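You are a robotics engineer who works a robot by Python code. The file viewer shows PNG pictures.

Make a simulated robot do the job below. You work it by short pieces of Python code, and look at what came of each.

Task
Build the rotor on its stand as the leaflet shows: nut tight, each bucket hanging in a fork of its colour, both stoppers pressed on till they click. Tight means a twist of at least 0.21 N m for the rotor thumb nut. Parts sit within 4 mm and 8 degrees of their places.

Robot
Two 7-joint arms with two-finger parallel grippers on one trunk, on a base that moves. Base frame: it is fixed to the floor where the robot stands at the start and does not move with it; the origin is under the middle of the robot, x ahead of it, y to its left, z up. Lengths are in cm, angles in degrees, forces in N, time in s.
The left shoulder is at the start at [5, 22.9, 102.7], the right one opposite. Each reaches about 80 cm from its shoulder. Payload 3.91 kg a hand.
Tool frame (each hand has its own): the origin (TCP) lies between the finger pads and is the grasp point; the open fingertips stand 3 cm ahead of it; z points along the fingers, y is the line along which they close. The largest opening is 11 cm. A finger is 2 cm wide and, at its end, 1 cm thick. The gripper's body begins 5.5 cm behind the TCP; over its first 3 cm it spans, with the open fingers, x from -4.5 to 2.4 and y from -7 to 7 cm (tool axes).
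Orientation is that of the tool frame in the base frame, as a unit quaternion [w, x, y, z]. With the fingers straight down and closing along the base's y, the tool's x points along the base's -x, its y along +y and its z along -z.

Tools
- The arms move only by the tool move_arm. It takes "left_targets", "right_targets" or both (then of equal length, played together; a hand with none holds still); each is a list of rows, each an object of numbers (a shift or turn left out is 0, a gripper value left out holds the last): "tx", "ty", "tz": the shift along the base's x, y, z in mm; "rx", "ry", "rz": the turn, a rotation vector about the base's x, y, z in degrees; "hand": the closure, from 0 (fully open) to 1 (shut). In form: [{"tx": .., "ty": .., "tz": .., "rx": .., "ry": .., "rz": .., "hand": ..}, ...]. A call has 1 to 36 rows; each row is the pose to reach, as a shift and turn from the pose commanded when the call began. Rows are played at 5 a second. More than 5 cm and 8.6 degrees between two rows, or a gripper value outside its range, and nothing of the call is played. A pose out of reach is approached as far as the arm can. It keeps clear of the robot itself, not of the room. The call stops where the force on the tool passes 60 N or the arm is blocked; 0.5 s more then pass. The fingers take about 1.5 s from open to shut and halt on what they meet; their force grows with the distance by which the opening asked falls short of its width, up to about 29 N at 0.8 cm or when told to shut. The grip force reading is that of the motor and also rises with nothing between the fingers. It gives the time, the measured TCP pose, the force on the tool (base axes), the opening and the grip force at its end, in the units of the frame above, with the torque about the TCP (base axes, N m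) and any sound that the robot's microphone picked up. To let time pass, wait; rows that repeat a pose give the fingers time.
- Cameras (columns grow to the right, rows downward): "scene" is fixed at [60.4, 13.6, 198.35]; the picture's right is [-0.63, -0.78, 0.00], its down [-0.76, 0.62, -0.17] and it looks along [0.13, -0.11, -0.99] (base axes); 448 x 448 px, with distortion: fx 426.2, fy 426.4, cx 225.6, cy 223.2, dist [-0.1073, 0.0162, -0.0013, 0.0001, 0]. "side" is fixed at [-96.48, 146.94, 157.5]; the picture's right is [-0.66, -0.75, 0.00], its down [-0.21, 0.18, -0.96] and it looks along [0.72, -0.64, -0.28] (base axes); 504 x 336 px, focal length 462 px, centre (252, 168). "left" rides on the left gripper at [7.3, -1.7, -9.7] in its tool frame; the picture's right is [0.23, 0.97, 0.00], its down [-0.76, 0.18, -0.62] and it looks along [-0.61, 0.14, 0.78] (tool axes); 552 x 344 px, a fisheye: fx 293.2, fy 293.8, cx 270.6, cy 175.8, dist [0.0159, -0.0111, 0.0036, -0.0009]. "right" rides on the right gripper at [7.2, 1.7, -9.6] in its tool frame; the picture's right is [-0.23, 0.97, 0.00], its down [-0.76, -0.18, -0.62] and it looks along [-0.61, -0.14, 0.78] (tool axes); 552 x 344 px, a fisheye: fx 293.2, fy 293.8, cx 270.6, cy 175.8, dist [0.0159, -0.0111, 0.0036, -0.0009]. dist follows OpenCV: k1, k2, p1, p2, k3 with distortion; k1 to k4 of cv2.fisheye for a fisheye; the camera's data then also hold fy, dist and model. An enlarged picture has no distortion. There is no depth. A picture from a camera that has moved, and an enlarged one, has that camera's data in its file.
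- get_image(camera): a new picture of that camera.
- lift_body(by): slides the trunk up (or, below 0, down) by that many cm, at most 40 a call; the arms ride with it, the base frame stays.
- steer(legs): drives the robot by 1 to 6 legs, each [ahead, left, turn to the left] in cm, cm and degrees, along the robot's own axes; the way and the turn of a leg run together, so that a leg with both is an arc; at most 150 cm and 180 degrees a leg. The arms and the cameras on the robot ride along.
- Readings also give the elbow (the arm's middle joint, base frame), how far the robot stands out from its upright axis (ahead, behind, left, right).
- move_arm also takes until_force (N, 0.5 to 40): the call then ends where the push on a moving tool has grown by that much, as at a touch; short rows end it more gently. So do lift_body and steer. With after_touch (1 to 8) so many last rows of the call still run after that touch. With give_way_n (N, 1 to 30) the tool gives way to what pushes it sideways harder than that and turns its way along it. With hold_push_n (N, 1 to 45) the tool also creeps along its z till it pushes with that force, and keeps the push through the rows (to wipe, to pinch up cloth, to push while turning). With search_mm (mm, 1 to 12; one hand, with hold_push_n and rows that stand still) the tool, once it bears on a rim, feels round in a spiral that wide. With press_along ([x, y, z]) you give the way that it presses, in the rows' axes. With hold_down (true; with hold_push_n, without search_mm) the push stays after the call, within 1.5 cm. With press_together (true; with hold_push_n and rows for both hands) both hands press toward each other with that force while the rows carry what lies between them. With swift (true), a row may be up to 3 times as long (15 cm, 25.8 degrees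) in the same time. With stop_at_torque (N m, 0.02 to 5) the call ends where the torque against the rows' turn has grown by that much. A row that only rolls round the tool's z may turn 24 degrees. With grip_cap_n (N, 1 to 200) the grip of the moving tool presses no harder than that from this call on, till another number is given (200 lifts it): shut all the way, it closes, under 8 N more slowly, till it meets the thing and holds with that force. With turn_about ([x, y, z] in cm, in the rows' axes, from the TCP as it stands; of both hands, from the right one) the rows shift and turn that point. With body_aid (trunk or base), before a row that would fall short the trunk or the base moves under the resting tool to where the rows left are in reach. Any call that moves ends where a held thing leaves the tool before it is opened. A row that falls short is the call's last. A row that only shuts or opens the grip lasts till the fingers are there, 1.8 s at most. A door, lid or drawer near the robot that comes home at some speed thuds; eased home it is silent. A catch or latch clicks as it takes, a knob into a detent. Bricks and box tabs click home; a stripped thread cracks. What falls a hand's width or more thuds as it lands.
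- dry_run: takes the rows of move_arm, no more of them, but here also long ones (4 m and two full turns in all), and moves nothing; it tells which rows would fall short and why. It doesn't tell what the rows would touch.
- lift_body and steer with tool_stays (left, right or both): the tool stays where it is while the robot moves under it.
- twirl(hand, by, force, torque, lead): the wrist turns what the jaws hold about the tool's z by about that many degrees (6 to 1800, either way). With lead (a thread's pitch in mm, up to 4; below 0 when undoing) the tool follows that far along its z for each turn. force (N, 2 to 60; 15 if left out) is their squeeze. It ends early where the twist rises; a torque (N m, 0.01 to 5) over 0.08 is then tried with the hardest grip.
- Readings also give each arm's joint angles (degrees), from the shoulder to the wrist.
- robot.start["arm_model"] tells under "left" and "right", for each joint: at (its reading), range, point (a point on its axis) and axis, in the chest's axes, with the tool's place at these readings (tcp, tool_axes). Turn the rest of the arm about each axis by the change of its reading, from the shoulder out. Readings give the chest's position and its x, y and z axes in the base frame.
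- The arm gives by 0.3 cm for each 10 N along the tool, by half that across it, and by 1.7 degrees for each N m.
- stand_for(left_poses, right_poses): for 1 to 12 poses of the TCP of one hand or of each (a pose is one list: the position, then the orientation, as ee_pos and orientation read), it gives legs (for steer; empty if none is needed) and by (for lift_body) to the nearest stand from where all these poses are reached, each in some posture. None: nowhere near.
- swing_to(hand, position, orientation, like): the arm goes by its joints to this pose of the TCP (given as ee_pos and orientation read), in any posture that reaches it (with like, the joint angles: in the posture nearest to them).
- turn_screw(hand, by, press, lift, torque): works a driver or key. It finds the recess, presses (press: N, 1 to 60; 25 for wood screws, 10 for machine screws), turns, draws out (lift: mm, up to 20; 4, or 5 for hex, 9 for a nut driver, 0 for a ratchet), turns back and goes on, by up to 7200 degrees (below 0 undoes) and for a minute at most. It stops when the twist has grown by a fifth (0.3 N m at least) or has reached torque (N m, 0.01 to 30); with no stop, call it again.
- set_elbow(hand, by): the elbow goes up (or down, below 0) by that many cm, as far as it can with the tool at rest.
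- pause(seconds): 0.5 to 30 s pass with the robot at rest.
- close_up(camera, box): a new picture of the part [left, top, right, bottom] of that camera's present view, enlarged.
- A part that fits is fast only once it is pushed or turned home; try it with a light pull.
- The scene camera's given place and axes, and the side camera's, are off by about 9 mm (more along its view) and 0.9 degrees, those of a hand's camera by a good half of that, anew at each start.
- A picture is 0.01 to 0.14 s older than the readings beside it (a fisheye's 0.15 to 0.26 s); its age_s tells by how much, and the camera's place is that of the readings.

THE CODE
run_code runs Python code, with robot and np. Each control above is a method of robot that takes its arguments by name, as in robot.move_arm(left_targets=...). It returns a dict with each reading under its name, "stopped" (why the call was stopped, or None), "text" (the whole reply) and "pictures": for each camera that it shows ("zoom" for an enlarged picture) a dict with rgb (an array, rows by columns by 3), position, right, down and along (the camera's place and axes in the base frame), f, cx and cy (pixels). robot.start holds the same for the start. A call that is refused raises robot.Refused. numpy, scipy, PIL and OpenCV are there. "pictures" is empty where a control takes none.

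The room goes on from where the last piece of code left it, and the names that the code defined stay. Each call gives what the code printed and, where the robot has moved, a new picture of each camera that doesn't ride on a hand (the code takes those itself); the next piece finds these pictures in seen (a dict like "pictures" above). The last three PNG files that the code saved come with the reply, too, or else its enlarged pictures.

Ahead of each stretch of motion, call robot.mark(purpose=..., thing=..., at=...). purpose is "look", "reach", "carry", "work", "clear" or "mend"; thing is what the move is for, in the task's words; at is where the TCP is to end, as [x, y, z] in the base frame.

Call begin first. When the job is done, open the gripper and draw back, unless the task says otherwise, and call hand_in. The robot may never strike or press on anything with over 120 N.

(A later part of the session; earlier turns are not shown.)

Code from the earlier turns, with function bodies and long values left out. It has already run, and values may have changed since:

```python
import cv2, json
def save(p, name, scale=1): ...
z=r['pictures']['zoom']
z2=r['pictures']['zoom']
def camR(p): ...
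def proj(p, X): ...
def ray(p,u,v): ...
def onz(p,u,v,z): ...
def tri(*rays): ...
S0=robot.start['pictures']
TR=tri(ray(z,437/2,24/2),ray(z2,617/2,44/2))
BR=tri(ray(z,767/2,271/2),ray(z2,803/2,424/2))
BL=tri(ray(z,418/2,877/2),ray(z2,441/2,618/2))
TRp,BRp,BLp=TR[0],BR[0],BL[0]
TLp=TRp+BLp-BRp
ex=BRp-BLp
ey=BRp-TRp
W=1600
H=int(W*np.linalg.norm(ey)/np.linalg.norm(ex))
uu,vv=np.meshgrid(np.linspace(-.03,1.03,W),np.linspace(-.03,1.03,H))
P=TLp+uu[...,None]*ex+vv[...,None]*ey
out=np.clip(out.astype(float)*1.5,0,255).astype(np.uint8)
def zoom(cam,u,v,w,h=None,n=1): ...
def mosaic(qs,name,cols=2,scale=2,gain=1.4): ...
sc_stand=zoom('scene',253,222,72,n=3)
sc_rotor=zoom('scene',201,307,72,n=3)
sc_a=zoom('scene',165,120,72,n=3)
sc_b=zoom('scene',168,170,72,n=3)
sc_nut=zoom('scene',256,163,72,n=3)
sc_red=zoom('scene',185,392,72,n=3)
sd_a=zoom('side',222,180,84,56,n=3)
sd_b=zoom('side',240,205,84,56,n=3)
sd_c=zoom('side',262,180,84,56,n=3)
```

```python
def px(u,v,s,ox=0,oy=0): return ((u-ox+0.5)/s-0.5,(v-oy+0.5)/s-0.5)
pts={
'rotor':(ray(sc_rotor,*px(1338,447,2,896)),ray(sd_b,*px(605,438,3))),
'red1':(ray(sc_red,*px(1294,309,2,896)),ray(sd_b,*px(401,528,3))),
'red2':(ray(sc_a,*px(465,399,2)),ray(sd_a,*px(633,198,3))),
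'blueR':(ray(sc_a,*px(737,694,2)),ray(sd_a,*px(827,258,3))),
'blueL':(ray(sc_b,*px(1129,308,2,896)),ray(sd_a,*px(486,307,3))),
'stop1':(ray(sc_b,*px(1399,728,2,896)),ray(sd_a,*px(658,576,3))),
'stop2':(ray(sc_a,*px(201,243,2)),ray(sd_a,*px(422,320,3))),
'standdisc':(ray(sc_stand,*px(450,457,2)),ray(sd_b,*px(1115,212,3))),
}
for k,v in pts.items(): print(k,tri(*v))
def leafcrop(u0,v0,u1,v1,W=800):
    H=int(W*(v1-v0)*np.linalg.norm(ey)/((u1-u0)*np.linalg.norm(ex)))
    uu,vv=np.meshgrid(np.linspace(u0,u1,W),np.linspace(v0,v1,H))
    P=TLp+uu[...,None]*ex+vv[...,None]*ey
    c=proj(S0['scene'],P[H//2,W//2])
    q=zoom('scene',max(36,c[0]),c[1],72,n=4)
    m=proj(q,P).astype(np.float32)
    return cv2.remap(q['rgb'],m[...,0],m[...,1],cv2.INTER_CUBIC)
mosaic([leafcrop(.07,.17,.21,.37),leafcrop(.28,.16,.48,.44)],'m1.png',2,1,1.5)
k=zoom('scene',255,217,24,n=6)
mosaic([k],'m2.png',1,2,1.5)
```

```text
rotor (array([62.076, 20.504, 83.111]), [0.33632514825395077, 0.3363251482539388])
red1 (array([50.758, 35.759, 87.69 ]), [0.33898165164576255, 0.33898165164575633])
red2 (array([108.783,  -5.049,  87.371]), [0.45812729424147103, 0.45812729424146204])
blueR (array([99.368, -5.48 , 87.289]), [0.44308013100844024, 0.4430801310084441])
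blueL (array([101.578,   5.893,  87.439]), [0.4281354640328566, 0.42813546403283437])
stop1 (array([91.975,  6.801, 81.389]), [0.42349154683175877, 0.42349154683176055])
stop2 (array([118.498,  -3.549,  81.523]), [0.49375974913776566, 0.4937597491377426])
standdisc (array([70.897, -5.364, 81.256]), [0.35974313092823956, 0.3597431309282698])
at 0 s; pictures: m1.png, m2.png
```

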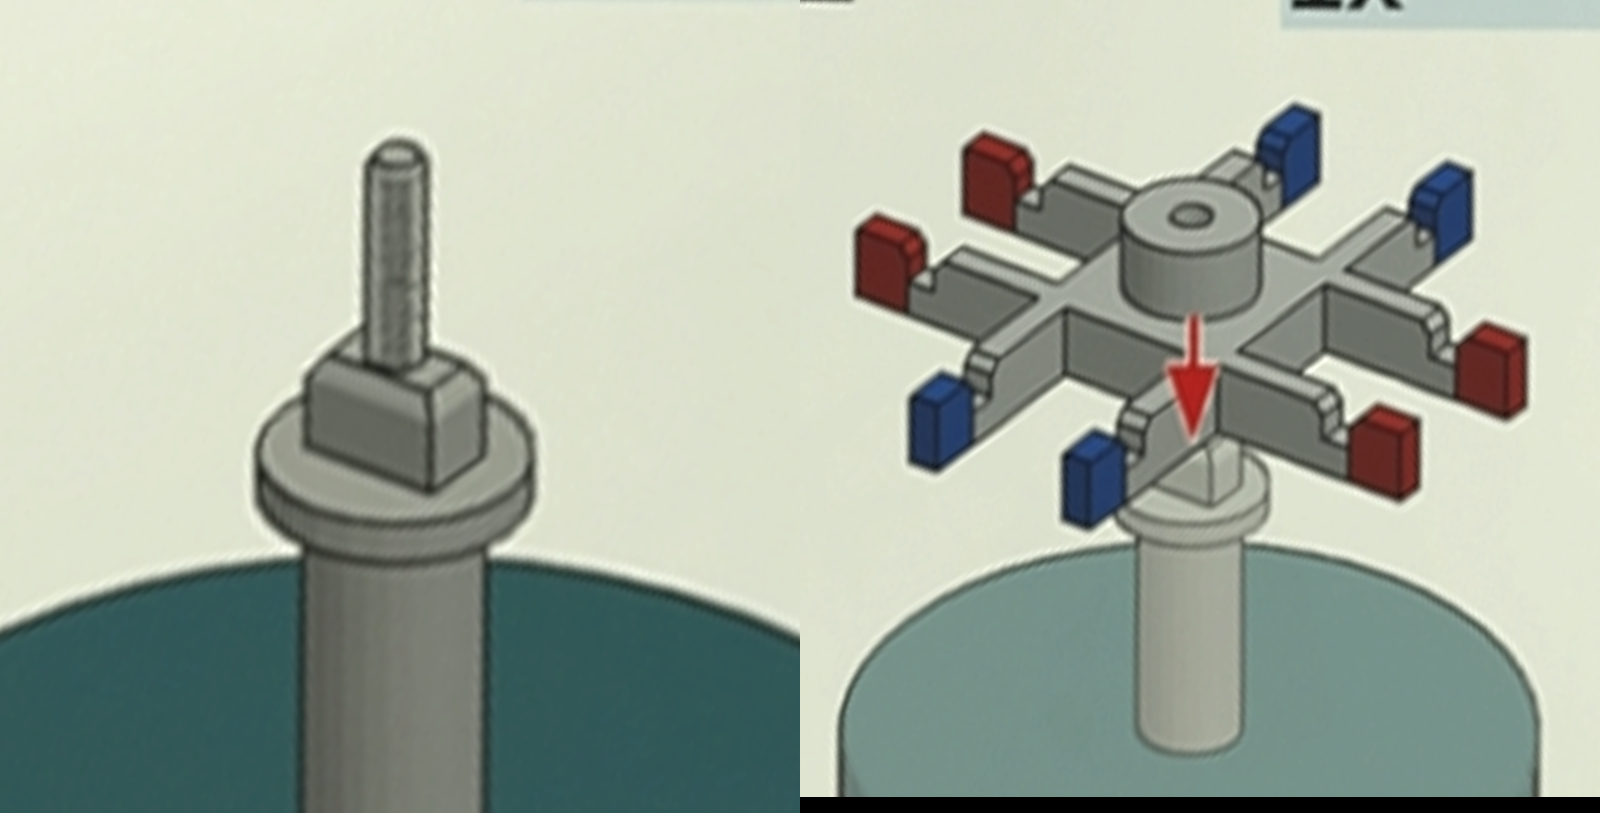

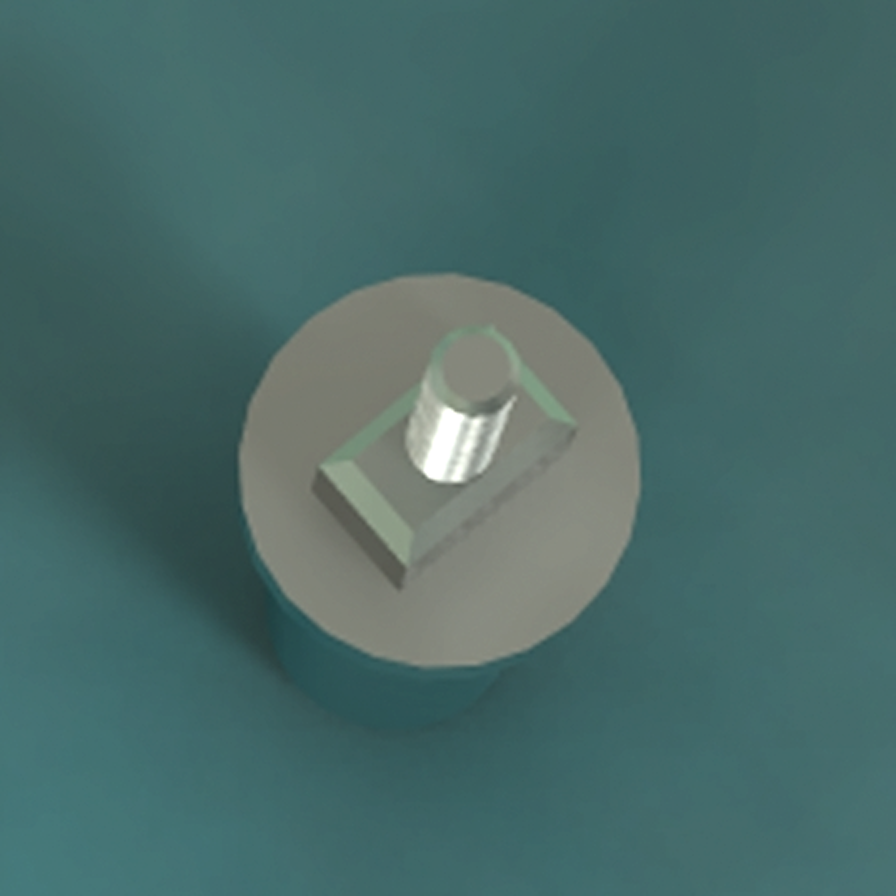

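```python
key_pic=k
def ang(a,b): return np.degrees(np.arctan2(b[1]-a[1],b[0]-a[0]))
def dist(a,b): return np.linalg.norm(np.asarray(a)-np.asarray(b))
zt=79.4
c=[onz(key_pic,*px(u,v,2),90.2) for u,v in [(320,466),(409,565),(578,426),(492,325)]]
print('key',np.mean(c,0),dist(c[0],c[1]),dist(c[1],c[2]),ang(c[1],c[2]),ang(c[0],c[3]),ang(c[0],c[1]),ang(c[3],c[2]))
def zon(p,u,v,xy):
    o,d=ray(p,u,v); t=np.dot(np.asarray(xy[:2])-o[:2],d[:2])/np.dot(d[:2],d[:2]); return o+t*d
print('collar',zon(key_pic,*px(440,470,2),onz(sc_stand,*px(450,457,2),81.25)),'tip',zon(key_pic,*px(477,367,2),onz(sc_stand,*px(450,457,2),81.25)))
print('stud dia',dist(onz(key_pic,*px(429,367,2),93.5),onz(key_pic,*px(521,375,2),93.5)))
R_=lambda u,v,z: onz(sc_rotor,*px(u,v,2,896),z)
print('red axis',ang(R_(1308,814,81.4),R_(1188,125,81.4)),ang(R_(1500,776,81.4),R_(1376,88,81.4)),dist(R_(1308,814,81.4),R_(1188,125,81.4)))
print('blue axis',ang(R_(987,417,81.4),R_(1661,285,81.4)),ang(R_(1020,611,81.4),R_(1697,478,81.4)))
print('hub dia',dist(R_(1264,447,83.1),R_(1412,447,83.1)),'hole',dist(R_(1316,447,83.1),R_(1359,447,83.1)))
print('fork gap',dist(R_(1216,186,81.4),R_(1372,156,81.4)),'notch r',dist(R_(1204,204,80.2),R_(1297,731,80.2))/2,'notch w',dist(R_(1053,404,80.2),R_(1086,398,80.2)))
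print('red1 pins',ang(onz(sc_red,*px(1260,172,2,896),85),onz(sc_red,*px(1354,401,2,896),85)),dist(onz(sc_red,*px(1260,172,2,896),85),onz(sc_red,*px(1354,401,2,896),85)),'dia',dist(onz(sc_red,*px(1219,309,2,896),87.6),onz(sc_red,*px(1369,309,2,896),87.6)))
print('blueL pins',ang(onz(sc_b,*px(1047,399,2,896),85),onz(sc_b,*px(1249,291,2,896),85)))
print('blueR pins',ang(onz(sc_a,*px(637,708,2),85),onz(sc_a,*px(854,762,2),85)))
print('red2 pins',ang(onz(sc_a,*px(465,399,2),87.4),onz(sc_a,*px(553,524,2),84.9)))
print('nut',onz(sc_nut,*px(447,441,2),81.2),dist(onz(sc_nut,*px(380,441,2),81.2),onz(sc_nut,*px(516,437,2),81.2)))
for n,(u,v) in dict(a=(201,424),b=(333,174),c=(146,78)).items(): print('table',n,onz(S0['scene'],u,v,zt))
xy=tri(*pts['red1'])[0]
for n,(u,v) in dict(top=(401,528),bot=(403,847)).items(): print('red1',n,zon(sd_b,*px(u,v,3),xy))
xy=tri(*pts['blueR'])[0]
for n,(u,v) in dict(top=(827,258),pin=(828,339),bot=(829,503)).items(): print('blueR',n,zon(sd_a,*px(u,v,3),xy))
xy=tri(*pts['rotor'])[0]
for n,(u,v) in dict(top=(605,438),plate=(606,501),bot=(606,563)).items(): print('rotor',n,zon(sd_b,*px(u,v,3),xy))
xy=tri(*pts['stop1'])[0]
for n,(u,v) in dict(top=(658,576),head=(658,612),bot=(658,636)).items(): print('stop',n,zon(sd_a,*px(u,v,3),xy))
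# walls, floor things
for n,(u,v) in dict(corner=(210,97),wall=(447,228),foot1=(235,163)).items(): print(n,onz(S0['scene'],u,v,0))
for n,(u,v) in dict(foot=(317,105),foot2=(628,45),foot3=(722,38)).items(): print(n,onz(S0['left'],*px(u,v,2),3))
for n,(u,v) in dict(foot=(557,148),w1=(150,0),w2=(505,372)).items(): print(n,onz(S0['right'],*px(u,v,2),0))
mosaic([S0['scene']],'m1.png',1,3,1.3); mosaic([S0['side']],'m2.png',1,3,1.3)
```

```text
key [71.173 -5.008 90.2  ] 1.1676660666150178 1.9370567746054728 -89.58395766542769 -89.61100423789863 -178.0306387919047 -179.7166290845646
collar [71.204 -5.051 88.736] tip [71.213 -5.045 93.547]
stud dia 0.7832075836381419
red axis -28.402078698380535 -28.411524696717418 15.145876460465072
blue axis -118.25934480316397 -118.29397244133341
hub dia 3.213576087252874 hole 0.9336741334586043
fork gap 3.5224276988473786 notch r 5.854694753210475 notch w 0.7448699358949185
red1 pins 164.94823258794227 5.209341255358432 dia 3.187369010133689
blueL pins -99.7072299365256
blueR pins -143.76104763287518
red2 pins -177.6563492164577
nut [ 84.121 -16.999  81.2  ] 3.153852990858217
table a [37.915 40.459 79.4  ]
table b [ 67.624 -32.635  79.4  ]
table c [126.364  -8.789  79.4  ]
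red1 top [50.555 35.49  87.651]
red1 bot [50.619 35.575 79.534]
blueR top [99.097 -5.828 87.244]
blueR pin [99.103 -5.82  84.627]
blueR bot [99.135 -5.779 79.285]
rotor top [61.867 20.242 83.089]
rotor plate [61.864 20.239 81.35 ]
rotor bot [61.877 20.255 79.632]
stop top [91.724  6.464 81.329]
stop head [91.739  6.483 80.208]
stop bot [91.748  6.496 79.459]
corner [141.349 -42.291   0.   ]
wall [ 16.84  -89.535   0.   ]
foot1 [106.689 -30.014   0.   ]
foot [ 68.779 -24.41    3.   ]
foot2 [44.581 34.21   3.   ]
foot3 [37.604 51.519  3.   ]
foot [ 69.894 -25.321   0.   ]
w1 [   7.055 -103.215    0.   ]
w2 [128.275 -52.674   0.   ]
at 0 s; pictures: m1.png, m2.png
```

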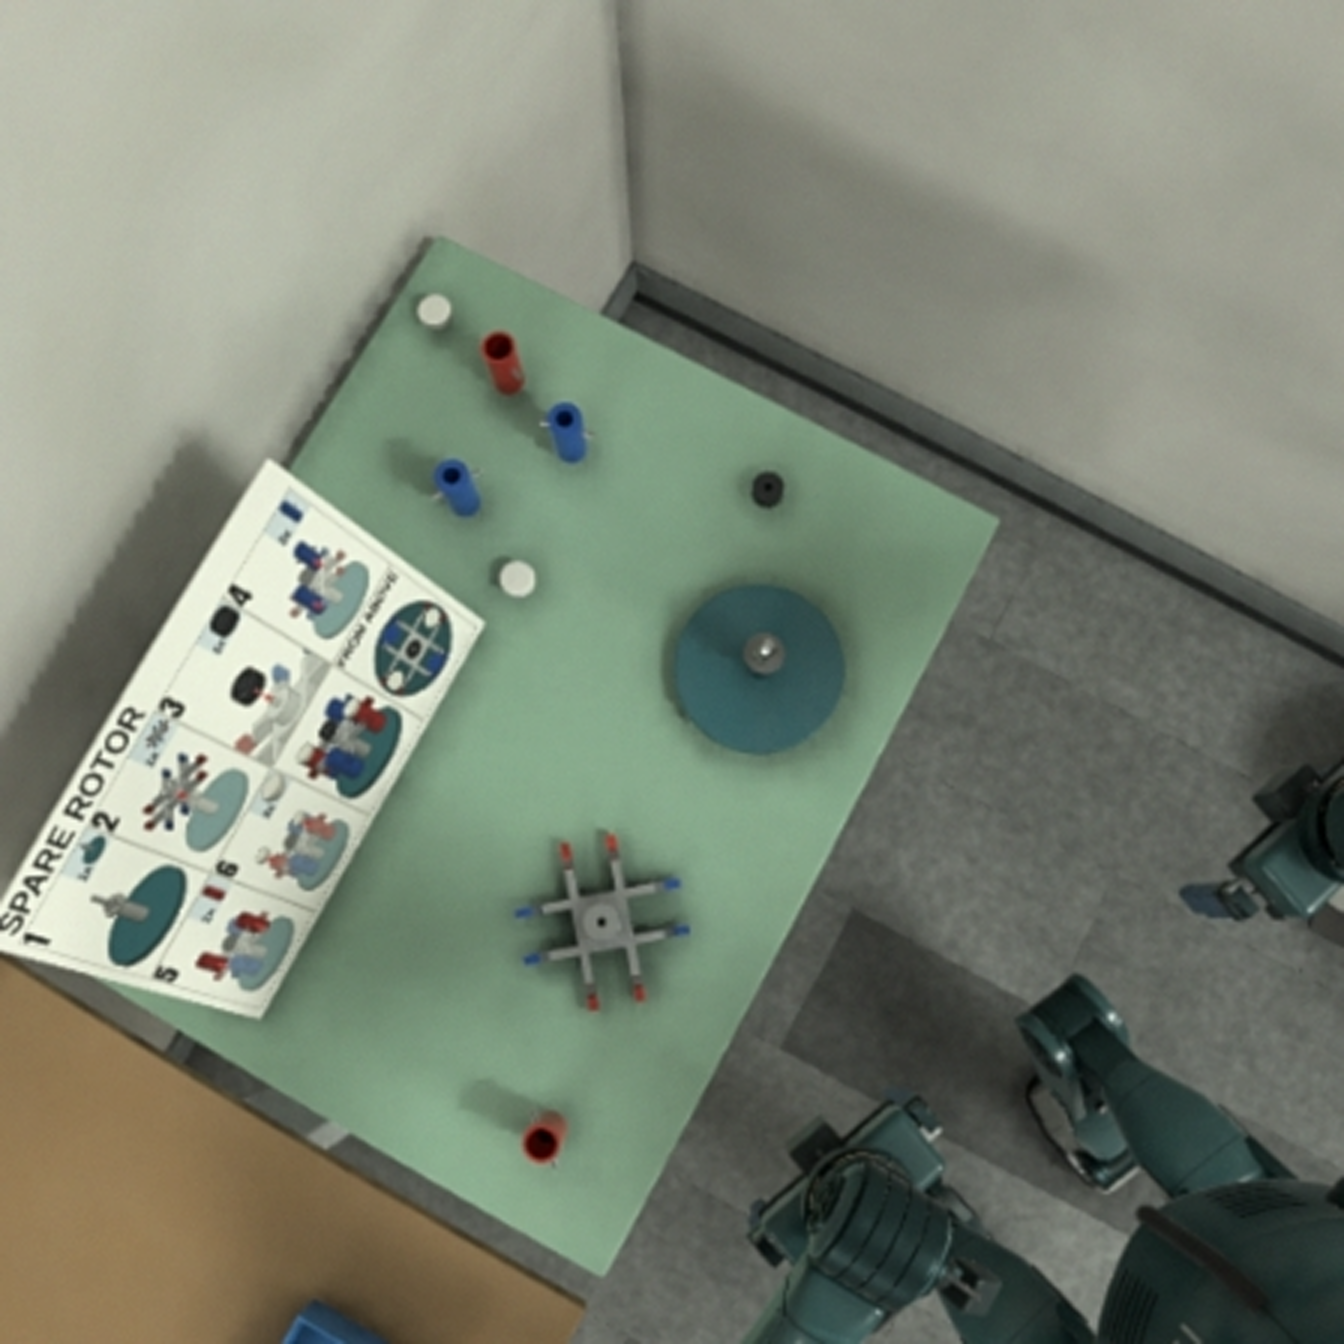

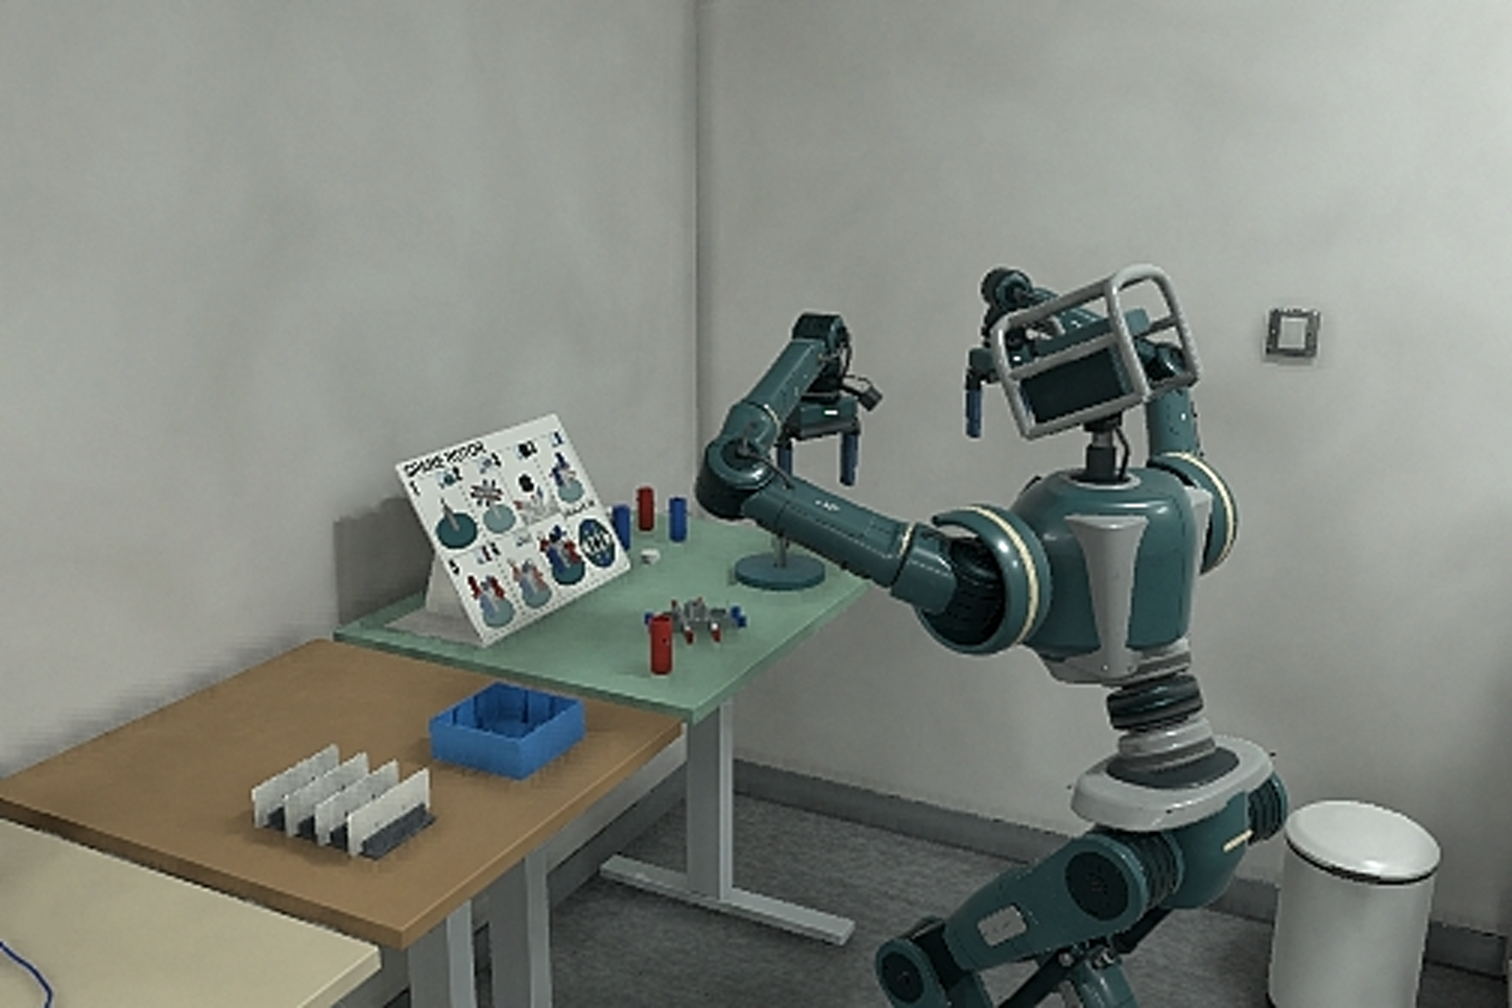

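```python
from scipy.spatial.transform import Rotation as Rot, Slerp
R_DOWN=np.diag([-1.,1,-1])
def Rz(a): return Rot.from_euler('z',a,degrees=True).as_matrix()
def Rdown(yaw,tilt=0):
    # tilt>0: fingers point forward (away from the camera side)
    return Rz(yaw)@Rot.from_euler('y',-tilt,degrees=True).as_matrix()@R_DOWN
def quat(R):
    x,y,z_,w=Rot.from_matrix(R).as_quat(); return [w,x,y,z_]
def qR(q): return Rot.from_quat([q[1],q[2],q[3],q[0]]).as_matrix()
def pose(p,R): return [float(a) for a in list(p)+quat(R)]
b=zoom('scene',360,370,156)
s=zoom('side',370,250,258,172)
mosaic([b],'m1.png',1,2,1.8); mosaic([s],'m2.png',1,2,1.8)
for name,kw in dict(
 stop2=dict(right_poses=[pose([118.5,-3.5,83.3],Rdown(20))]),
 stop2t=dict(right_poses=[pose([118.5,-3.5,83.3],Rdown(20,30))]),
 red2=dict(right_poses=[pose([108.8,-5,88],Rdown(2))]),
 blues=dict(right_poses=[pose([99.4,-5.5,88],Rdown(36)),pose([101.6,5.9,88],Rdown(80)),pose([71,-5,102],Rdown(90))]),
 first=dict(right_poses=[pose([84,-17,83],Rdown(20)),pose([71,-5,98],Rdown(20))],left_poses=[pose([62,20.5,85],Rdown(0)),pose([71,-5,102],Rdown(-60)),pose([50.7,35.7,88],Rdown(-15))]),
 ).items():
    try: print(name, robot.stand_for(**kw)['text'])
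    except Exception as e: print(name,e)
```

```text
stop2 legs: None
by: None
stop2t legs: [[37.5, -15.0, 0.0], [0.0, 0.0, 60.0]]
by: 0.0
red2 legs: [[37.5, -15.0, 0.0], [0.0, 0.0, 60.0]]
by: 0.0
blues legs: [[30.0, 0.0, 0.0], [0.0, 0.0, 60.0]]
by: 0.0
first legs: [[30.0, -15.0, 0.0], [0.0, 0.0, 15.0]]
by: 0.0
at 0 s; pictures: scene, side, m1.png, m2.png
```

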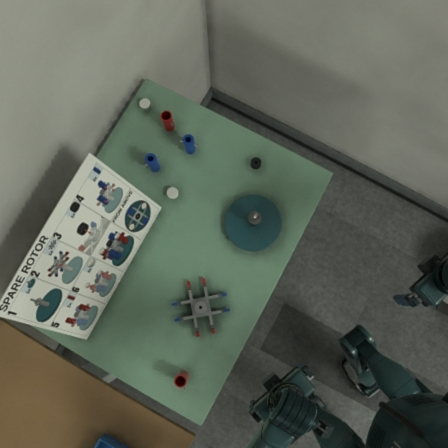

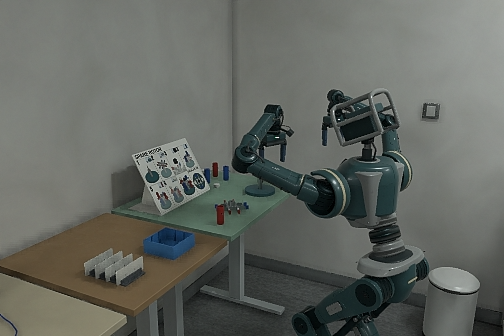

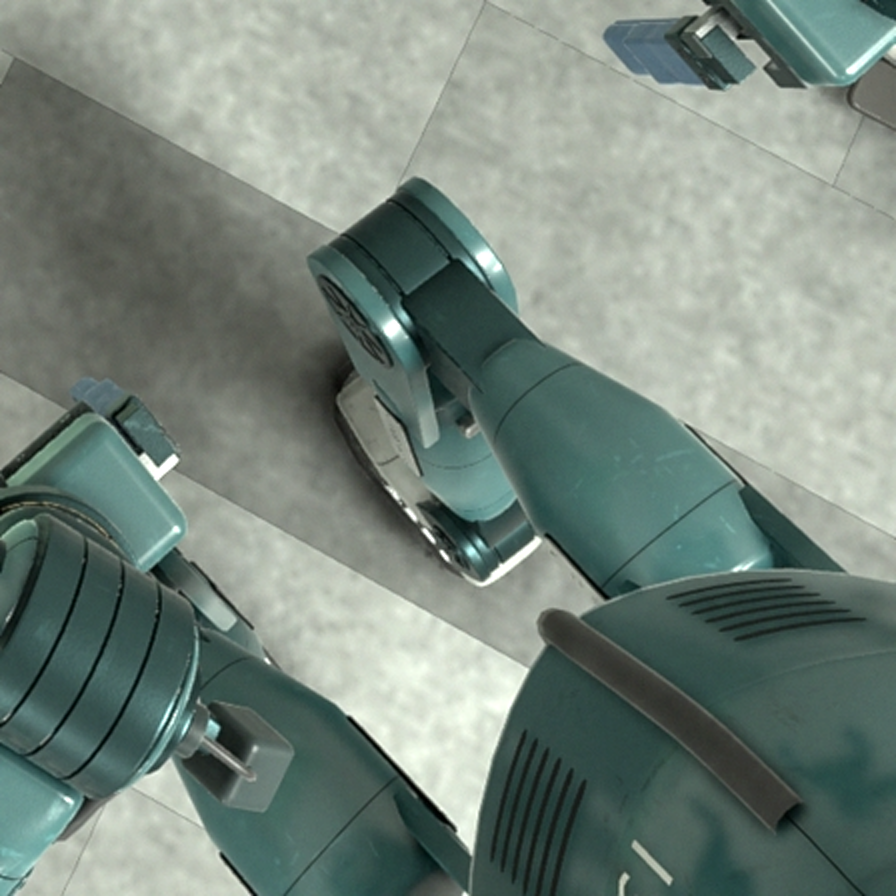

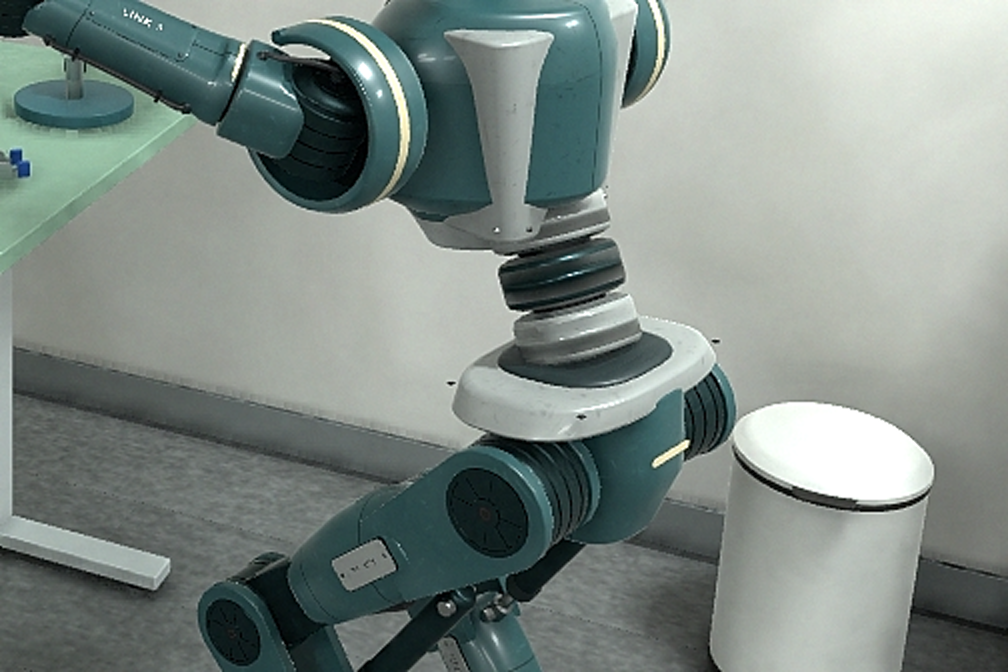

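```python
from scipy.optimize import least_squares
AM=robot.start['arm_model']
def fk(hand,q):
    m=AM[hand]; R=np.eye(3); t=np.zeros(3); P=[]
    for i in range(7):
        a=np.array(m['axis'][i]); a=a/np.linalg.norm(a); p=np.array(m['point'][i])
        P.append(R@p+t)
        th=np.radians(q[i]-m['at'][i]); K=np.array([[0,-a[2],a[1]],[a[2],0,-a[0]],[-a[1],a[0],0]])
        Ri=np.eye(3)+np.sin(th)*K+(1-np.cos(th))*K@K
        t=R@(p-Ri@p)+t; R=R@Ri
    return R@np.array(m['tcp'])+t, R@np.array(m['tool_axes']).T, np.array(P)
def ik(hand,p,R,stand,q0=None):
    x,y,h,zc=stand; B=Rz(h); pc=B.T@(np.asarray(p)-[x,y,zc]); Rc=B.T@R
    m=AM[hand]; rg=np.array(m['range']); mid=rg.mean(1); half=(rg[:,1]-rg[:,0])/2
    q0=np.clip(m['at'] if q0 is None else q0,rg[:,0]+1,rg[:,1]-1)
    def f(q):
        a,b,_=fk(hand,q)
        return np.r_[(a-pc),Rot.from_matrix(b@Rc.T).as_rotvec()*40,0.3*((q-mid)/half)**3]
    s=least_squares(f,q0,bounds=(rg[:,0],rg[:,1]),max_nfev=60)
    return s.x,np.linalg.norm(s.fun[:6]),B@fk(hand,s.x)[2][3]+[x,y,zc]
def ony(p,u,v,y):
    o,d=ray(p,u,v); return o+d*(y-o[1])/d[1]
for n,(u,v,y) in dict(chestfront=(415,228,9),chestbot=(510,252,13),hipfront=(455,405,17),hipback=(716,355,-12),knee=(198,620,17),waist=(502,285,5),shoulder=(330,212,24),hipaxis=(487,515,20)).items(): print(n,ony(s,*px(u,v,2),y))
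def tipto(p,R,d=2.3): return np.asarray(p,float)-R[:,2]*d
tasks=[('right','rotor',[62,20.5,82.5],110,0),('right','rotorP',[71.2,-5,99],49,0),('right','nut',[84,-17,80.6],49,0),('right','nutP',[71.2,-5,94],49,0),
('right','blueR',[99.4,-5.5,86.6],36,0),('right','blueP',[77,-5,99],90,0),('right','blueL',[101.6,5.9,86.6],80,0),('right','blueP2',[65.3,-5,99],90,0),
('right','red2',[108.8,-5,86.6],92,0),('right','redP',[71.2,-10.85,99],90,0),('right','stop1',[92,6.8,81],60,0),('right','stop2',[118.5,-3.5,81],25,25),('right','stopP',[71.2,.85,94],110,25),
('left','red1',[50.7,35.7,86.6],75,0),('left','red1',[50.7,35.7,86.6],-15,0),('left','redP',[71.2,.85,99],0,0),('left','rotor',[62,20.5,82.5],60,0),('left','rotorP',[71.2,-5,99],0,0)]
for st in [(35,-19,58,113)]:
    print(st, Rz(st[2])@[5,-22.9,0]+[st[0],st[1],0])
    for h,n,p,yw,tl in tasks:
        R=Rdown(yw,tl); q,e,el=ik(h,tipto(p,R),R,st)
        print(h,n,np.round(q),round(e,2),np.round(el),'t',round(el[:2]@[-.3762,.9265]))
```

```text
chestfront [ 4.223  9.    87.589]
chestbot [-9.452 13.    90.617]
hipfront [-7.393 17.    75.552]
hipback [-17.803 -12.     75.014]
knee [24.72  17.    35.688]
waist [-3.637  5.    82.905]
shoulder [ 2.92  24.    93.755]
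hipaxis [-13.72   20.     67.995]
(35, -19, 58, 113) [ 57.07  -26.895   0.   ]
right rotor [  86.   14. -102.   82.  -92.   77. -163.] 0.0 [ 78.  -4. 111.] t -33
right rotorP [ 112.   66.  -97.  135.  -74.   93. -102.] 0.0 [ 88. -30. 118.] t -61
right nut [   3.  103.  -36.  127. -100.   57. -135.] 0.0 [ 84. -42. 119.] t -70
right nutP [ 101.   67.  -96.  137.  -84.   89. -102.] 0.0 [ 88. -30. 115.] t -61
right blueR [  81.   73.  -88.   85.  -92.   83. -146.] 0.0 [ 88. -33. 111.] t -63
right blueP [ 107.   72.  -93.  128.  -78.   97. -156.] 0.0 [ 87. -33. 116.] t -63
right blueL [  95.   55. -107.   80.  -90.   76. -172.] 7.69 [ 88. -24. 114.] t -55
right blueP2 [ 112.   57.  -95.  140.  -72.   90. -129.] 0.01 [ 87. -25. 120.] t -56
right red2 [ 120.   63. -147.   96.  -94.   58. -172.] 16.61 [ 87. -29. 119.] t -60
right redP [ 105.   78.  -86.  144.  -73.   99. -145.] 0.07 [ 87. -36. 115.] t -66
right stop1 [  80.   52.  -94.   79.  -94.   77. -155.] 0.0 [ 88. -22. 109.] t -53
right stop2 [  72.   58.  -86.   43.  -98.   52. -158.] 0.01 [ 88. -26. 108.] t -57
right stopP [  79.   76.  -78.  137.  -94.   68. -170.] 0.01 [ 87. -35. 112.] t -65
left red1 [  90.   29. -100.   76.  -88.   81. -116.] 0.0 [ 22.  28. 113.] t 18
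left red1 [ 108.   26. -126.  102.  -90.   59. -172.] 11.87 [ 23.  27. 120.] t 17
left redP [ 106.  -22.  -93.   65.  -73.   88. -152.] 0.01 [ 44.  13. 121.] t -4
left rotor [  85.    7. -101.   77.  -92.   78. -108.] 0.0 [ 33.  25. 110.] t 10
left rotorP [ 106.  -23.  -90.   72.  -74.   87. -143.] 1.96 [ 44.  13. 120.] t -5
at 0 s; pictures: none, as the robot has not moved
```

```python
tasks=[('left','rotor',[62,20.5,82.5],105,0),('left','rotorP',[71.2,-5,99],44,0),('right','nut',[84,-17,80.6],10,0),('right','nutP',[71.2,-5,94],20,0),
('right','blueR',[99.4,-5.5,86.6],-54,0),('right','blueP',[77,-5,99],0,0),('right','blueL',[101.6,5.9,86.6],-10,0),('right','blueP2',[65.3,-5,92],0,0),
('right','red2',[108.8,-5,86.6],2,0),('right','red2up',[108.8,-5,96.6],2,0),('right','redP',[71.2,-10.85,92],0,0),('right','stop1',[92,6.8,81],35,0),('right','stop2',[118.5,-3.5,81],20,30),('right','stopP',[71.2,.85,94],90,30),('right','stopP',[71.2,.85,94],-90,30),('right','stopP',[71.2,.85,94],20,30),
('left','red1',[50.7,35.7,86.6],75,0),('left','redP',[71.2,.85,99],90,0)]
for st in [(35,-14,45,113),(37,-18,42,113),(35,-17,50,120)]:
    print(st, Rz(st[2])@[5,-22.9,0]+[st[0],st[1],0])
    for h,n,p,yw,tl in tasks:
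        R=Rdown(yw,tl); q,e,el=ik(h,tipto(p,R),R,st)
        print(h,n,np.round(q),round(e,2),np.round(el),'t',round(el[:2]@[-.3762,.9265]))
```

```text
(35, -14, 45, 113) [ 54.728 -26.657   0.   ]
left rotor [  86.   23. -102.   97.  -95.   77.  -44.] 0.0 [ 36.  34. 111.] t 18
left rotorP [110. -19. -95.  76. -69.  84. -88.] 0.01 [ 50.  16. 123.] t -4
right nut [  47.   84.  -68.  123. -105.   75. -106.] 0.0 [ 79. -45. 110.] t -72
right nutP [ 104.   57. -100.  134.  -83.   86.  -79.] 0.0 [ 85. -32. 117.] t -61
right blueR [ 86.  58. -94.  79. -91.  83. -60.] 0.0 [ 85. -32. 112.] t -62
right blueP [ 112.   61. -100.  125.  -76.   92.  -72.] 0.0 [ 84. -34. 119.] t -63
right blueL [  87.   34.  -95.   48.  -87.   83. -111.] 0.0 [ 85. -19. 111.] t -49
right blueP2 [ 102.   49. -101.  141.  -87.   82.  -44.] 0.01 [ 86. -27. 117.] t -57
right red2 [  86.   43.  -93.   42.  -88.   84. -139.] 0.0 [ 86. -24. 111.] t -54
right red2up [  98.   43.  -98.   42.  -84.   93. -139.] 0.0 [ 86. -24. 116.] t -54
right redP [ 95.  71. -94. 144. -89.  89. -62.] 0.01 [ 84. -38. 114.] t -67
right stop1 [  82.   39.  -96.   74.  -93.   77. -135.] 0.0 [ 85. -22. 109.] t -52
right stop2 [  76.   44.  -92.   39. -101.   47. -153.] 0.0 [ 85. -24. 107.] t -55
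right stopP [  86.   68.  -87.  142. -107.   65. -148.] 0.01 [ 84. -37. 112.] t -66
right stopP [ 112.   23. -118.  102.  -60.   96.   24.] 0.0 [ 82. -15. 123.] t -44
right stopP [ 115.   33. -114.  140. -108.   87.  -49.] 0.01 [ 83. -20. 123.] t -50
left red1 [ 89.  51. -98. 102. -92.  82. -99.] 0.0 [ 21.  37. 112.] t 26
left redP [110. -12. -97.  79. -69.  84. -47.] 0.0 [ 48.  20. 123.] t 0
(37, -18, 42, 113) [ 56.039 -31.672   0.   ]
left rotor [  85.   34. -101.  101.  -96.   78.  -48.] 0.0 [ 35.  32. 110.] t 16
left rotorP [111.  -8. -97.  87. -68.  82. -86.] 0.0 [ 51.  17. 124.] t -4
right nut [  66.   73.  -85.  121. -106.   78.  -98.] 0.0 [ 83. -46. 109.] t -74
right nutP [ 105.   43. -102.  127.  -82.   82.  -75.] 0.0 [ 87. -31. 119.] t -61
right blueR [ 88.  47. -96.  75. -89.  82. -57.] 0.0 [ 87. -33. 112.] t -63
right blueP [ 112.   47. -102.  118.  -75.   87.  -69.] 0.0 [ 86. -34. 121.] t -64
right blueL [  86.   20.  -94.   36.  -87.   84. -112.] 0.0 [ 84. -18. 111.] t -49
right blueP2 [ 104.   34. -103.  132.  -85.   79.  -42.] 0.0 [ 86. -26. 119.] t -57
right red2 [  86.   33.  -93.   35.  -88.   84. -137.] 0.0 [ 86. -25. 111.] t -55
right red2up [  97.   32.  -98.   36.  -83.   93. -137.] 0.0 [ 86. -25. 116.] t -55
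right redP [ 100.   54. -100.  138.  -87.   84.  -55.] 0.01 [ 87. -37. 116.] t -66
right stop1 [  82.   27.  -97.   64.  -92.   77. -135.] 0.0 [ 85. -22. 109.] t -52
right stop2 [  77.   33.  -93.   34. -103.   48. -150.] 0.01 [ 86. -26. 107.] t -56
right stopP [  93.   53.  -94.  136. -109.   63. -140.] 0.0 [ 87. -35. 114.] t -66
right stopP [ 110.   11. -117.   91.  -58.   96.   21.] 0.0 [ 81. -15. 123.] t -44
right stopP [ 115.   20. -113.  130. -104.   84.  -49.] 0.0 [ 82. -20. 125.] t -50
left red1 [  87.   60.  -95.  100.  -93.   83. -106.] 0.0 [ 21.  33. 112.] t 23
left redP [111.  -0. -99.  89. -69.  82. -46.] 0.0 [ 48.  20. 124.] t 0
(35, -17, 50, 120) [ 55.756 -27.89    0.   ]
left rotor [  76.   16. -101.   83. -102.   74.  -55.] 0.0 [ 34.  28. 112.] t 13
left rotorP [ 97. -21. -96.  75. -81.  83. -91.] 0.01 [ 49.  15. 123.] t -5
right nut [  37.   81.  -69.  117. -113.   65. -101.] 0.0 [ 82. -44. 115.] t -72
right nutP [ 88.  58. -99. 133. -98.  83. -75.] 0.0 [ 87. -30. 119.] t -61
right blueR [ 74.  59. -89.  76. -95.  76. -59.] 0.0 [ 86. -32. 115.] t -62
right blueP [ 97.  64. -97. 126. -88.  87. -68.] 0.0 [ 86. -34. 122.] t -64
right blueL [  78.   34.  -91.   43.  -91.   77. -111.] 0.0 [ 85. -18. 114.] t -49
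right blueP2 [  86.   49. -102.  138. -103.   82.  -40.] 0.01 [ 87. -26. 118.] t -56
right red2 [  76.   45.  -88.   38.  -90.   77. -139.] 0.0 [ 86. -23. 114.] t -54
right red2up [  89.   49.  -94.   46.  -87.   86. -136.] 0.0 [ 87. -25. 120.] t -56
right redP [  75.   71.  -91.  141. -105.   84.  -58.] 0.01 [ 85. -37. 117.] t -67
right stop1 [  73.   39.  -94.   67.  -97.   71. -135.] 0.0 [ 85. -21. 112.] t -51
right stop2 [  67.   40.  -89.   27.  -98.   40. -157.] 0.01 [ 85. -22. 110.] t -52
right stopP [  73.   68.  -91.  139. -125.   59. -142.] 0.01 [ 85. -36. 116.] t -66
right stopP [ 100.   25. -117.   98.  -69.   93.   27.] 0.0 [ 83. -14. 124.] t -44
right stopP [ 101.   33. -119.  136. -122.   88.  -43.] 0.01 [ 85. -17. 124.] t -48
left red1 [  80.   41.  -97.   87.  -97.   76. -108.] 0.0 [ 22.  32. 115.] t 22
left redP [ 98. -14. -98.  76. -80.  83. -51.] 0.0 [ 47.  18. 124.] t -1
at 0 s; pictures: none, as the robot has not moved
```

```python
ST=robot.start
r=robot.get_image(camera='left'); print(r.keys(), r['text'])
def hz(cam,u,v,w,n=1):
    q=zoom(cam,u,v,w,w*344/552,n); q['tcp']=np.array(ST[cam+'_ee_pos']); q['R']=qR(ST[cam+'_orientation']); q['cam']=cam; q['w']=ST[cam+'_grip_width']; return q
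lf1=hz('left',150,105,110,2); lf2=hz('left',395,155,110,2); lr0=hz('left',260,176,130,2)
rf1=hz('right',165,165,110,2); rf2=hz('right',385,120,110,2); rr0=hz('right',488,135,124,2)
for q in (lf1,lr0,rr0): print({a:b for a,b in q.items() if a not in('rgb','R')},q['rgb'].shape)
mosaic([lf1,lf2,rf1,rf2],'m1.png',2,1.5,1.5); mosaic([lr0,rr0],'m2.png',2,1.5,1.3)
```

```text
dict_keys(['stopped', 'text', 'taken', 'pictures']) taken
{'position': array([ 31.21,  14.35, 118.59]), 'right': array([-0.228,  0.974, -0.002]), 'down': array([0.76 , 0.179, 0.625]), 'along': array([ 0.609,  0.141, -0.781]), 'f': 1136.7, 'cx': 811.3, 'cy': 590.4, 'age_s': 0.256, 'tcp': array([ 38.39,  15.98, 109.02]), 'cam': 'left', 'w': 10.99} (552, 552, 3)
{'position': array([ 31.21,  14.35, 118.59]), 'right': array([-0.228,  0.974, -0.002]), 'down': array([0.76 , 0.179, 0.625]), 'along': array([ 0.609,  0.141, -0.781]), 'f': 1217.3, 'cx': 322.3, 'cy': 275.0, 'age_s': 0.256, 'tcp': array([ 38.39,  15.98, 109.02]), 'cam': 'left', 'w': 10.99} (552, 552, 3)
{'position': array([ 28.89, -19.11, 122.26]), 'right': array([ 0.227,  0.974, -0.   ]), 'down': array([ 0.762, -0.178,  0.623]), 'along': array([ 0.607, -0.142, -0.782]), 'f': 641.5, 'cx': -374.5, 'cy': 409.8, 'age_s': 0.175, 'tcp': array([ 36.13, -20.63, 112.73]), 'cam': 'right', 'w': 10.99} (552, 552, 3)
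at 0 s; pictures: m1.png, m2.png
```

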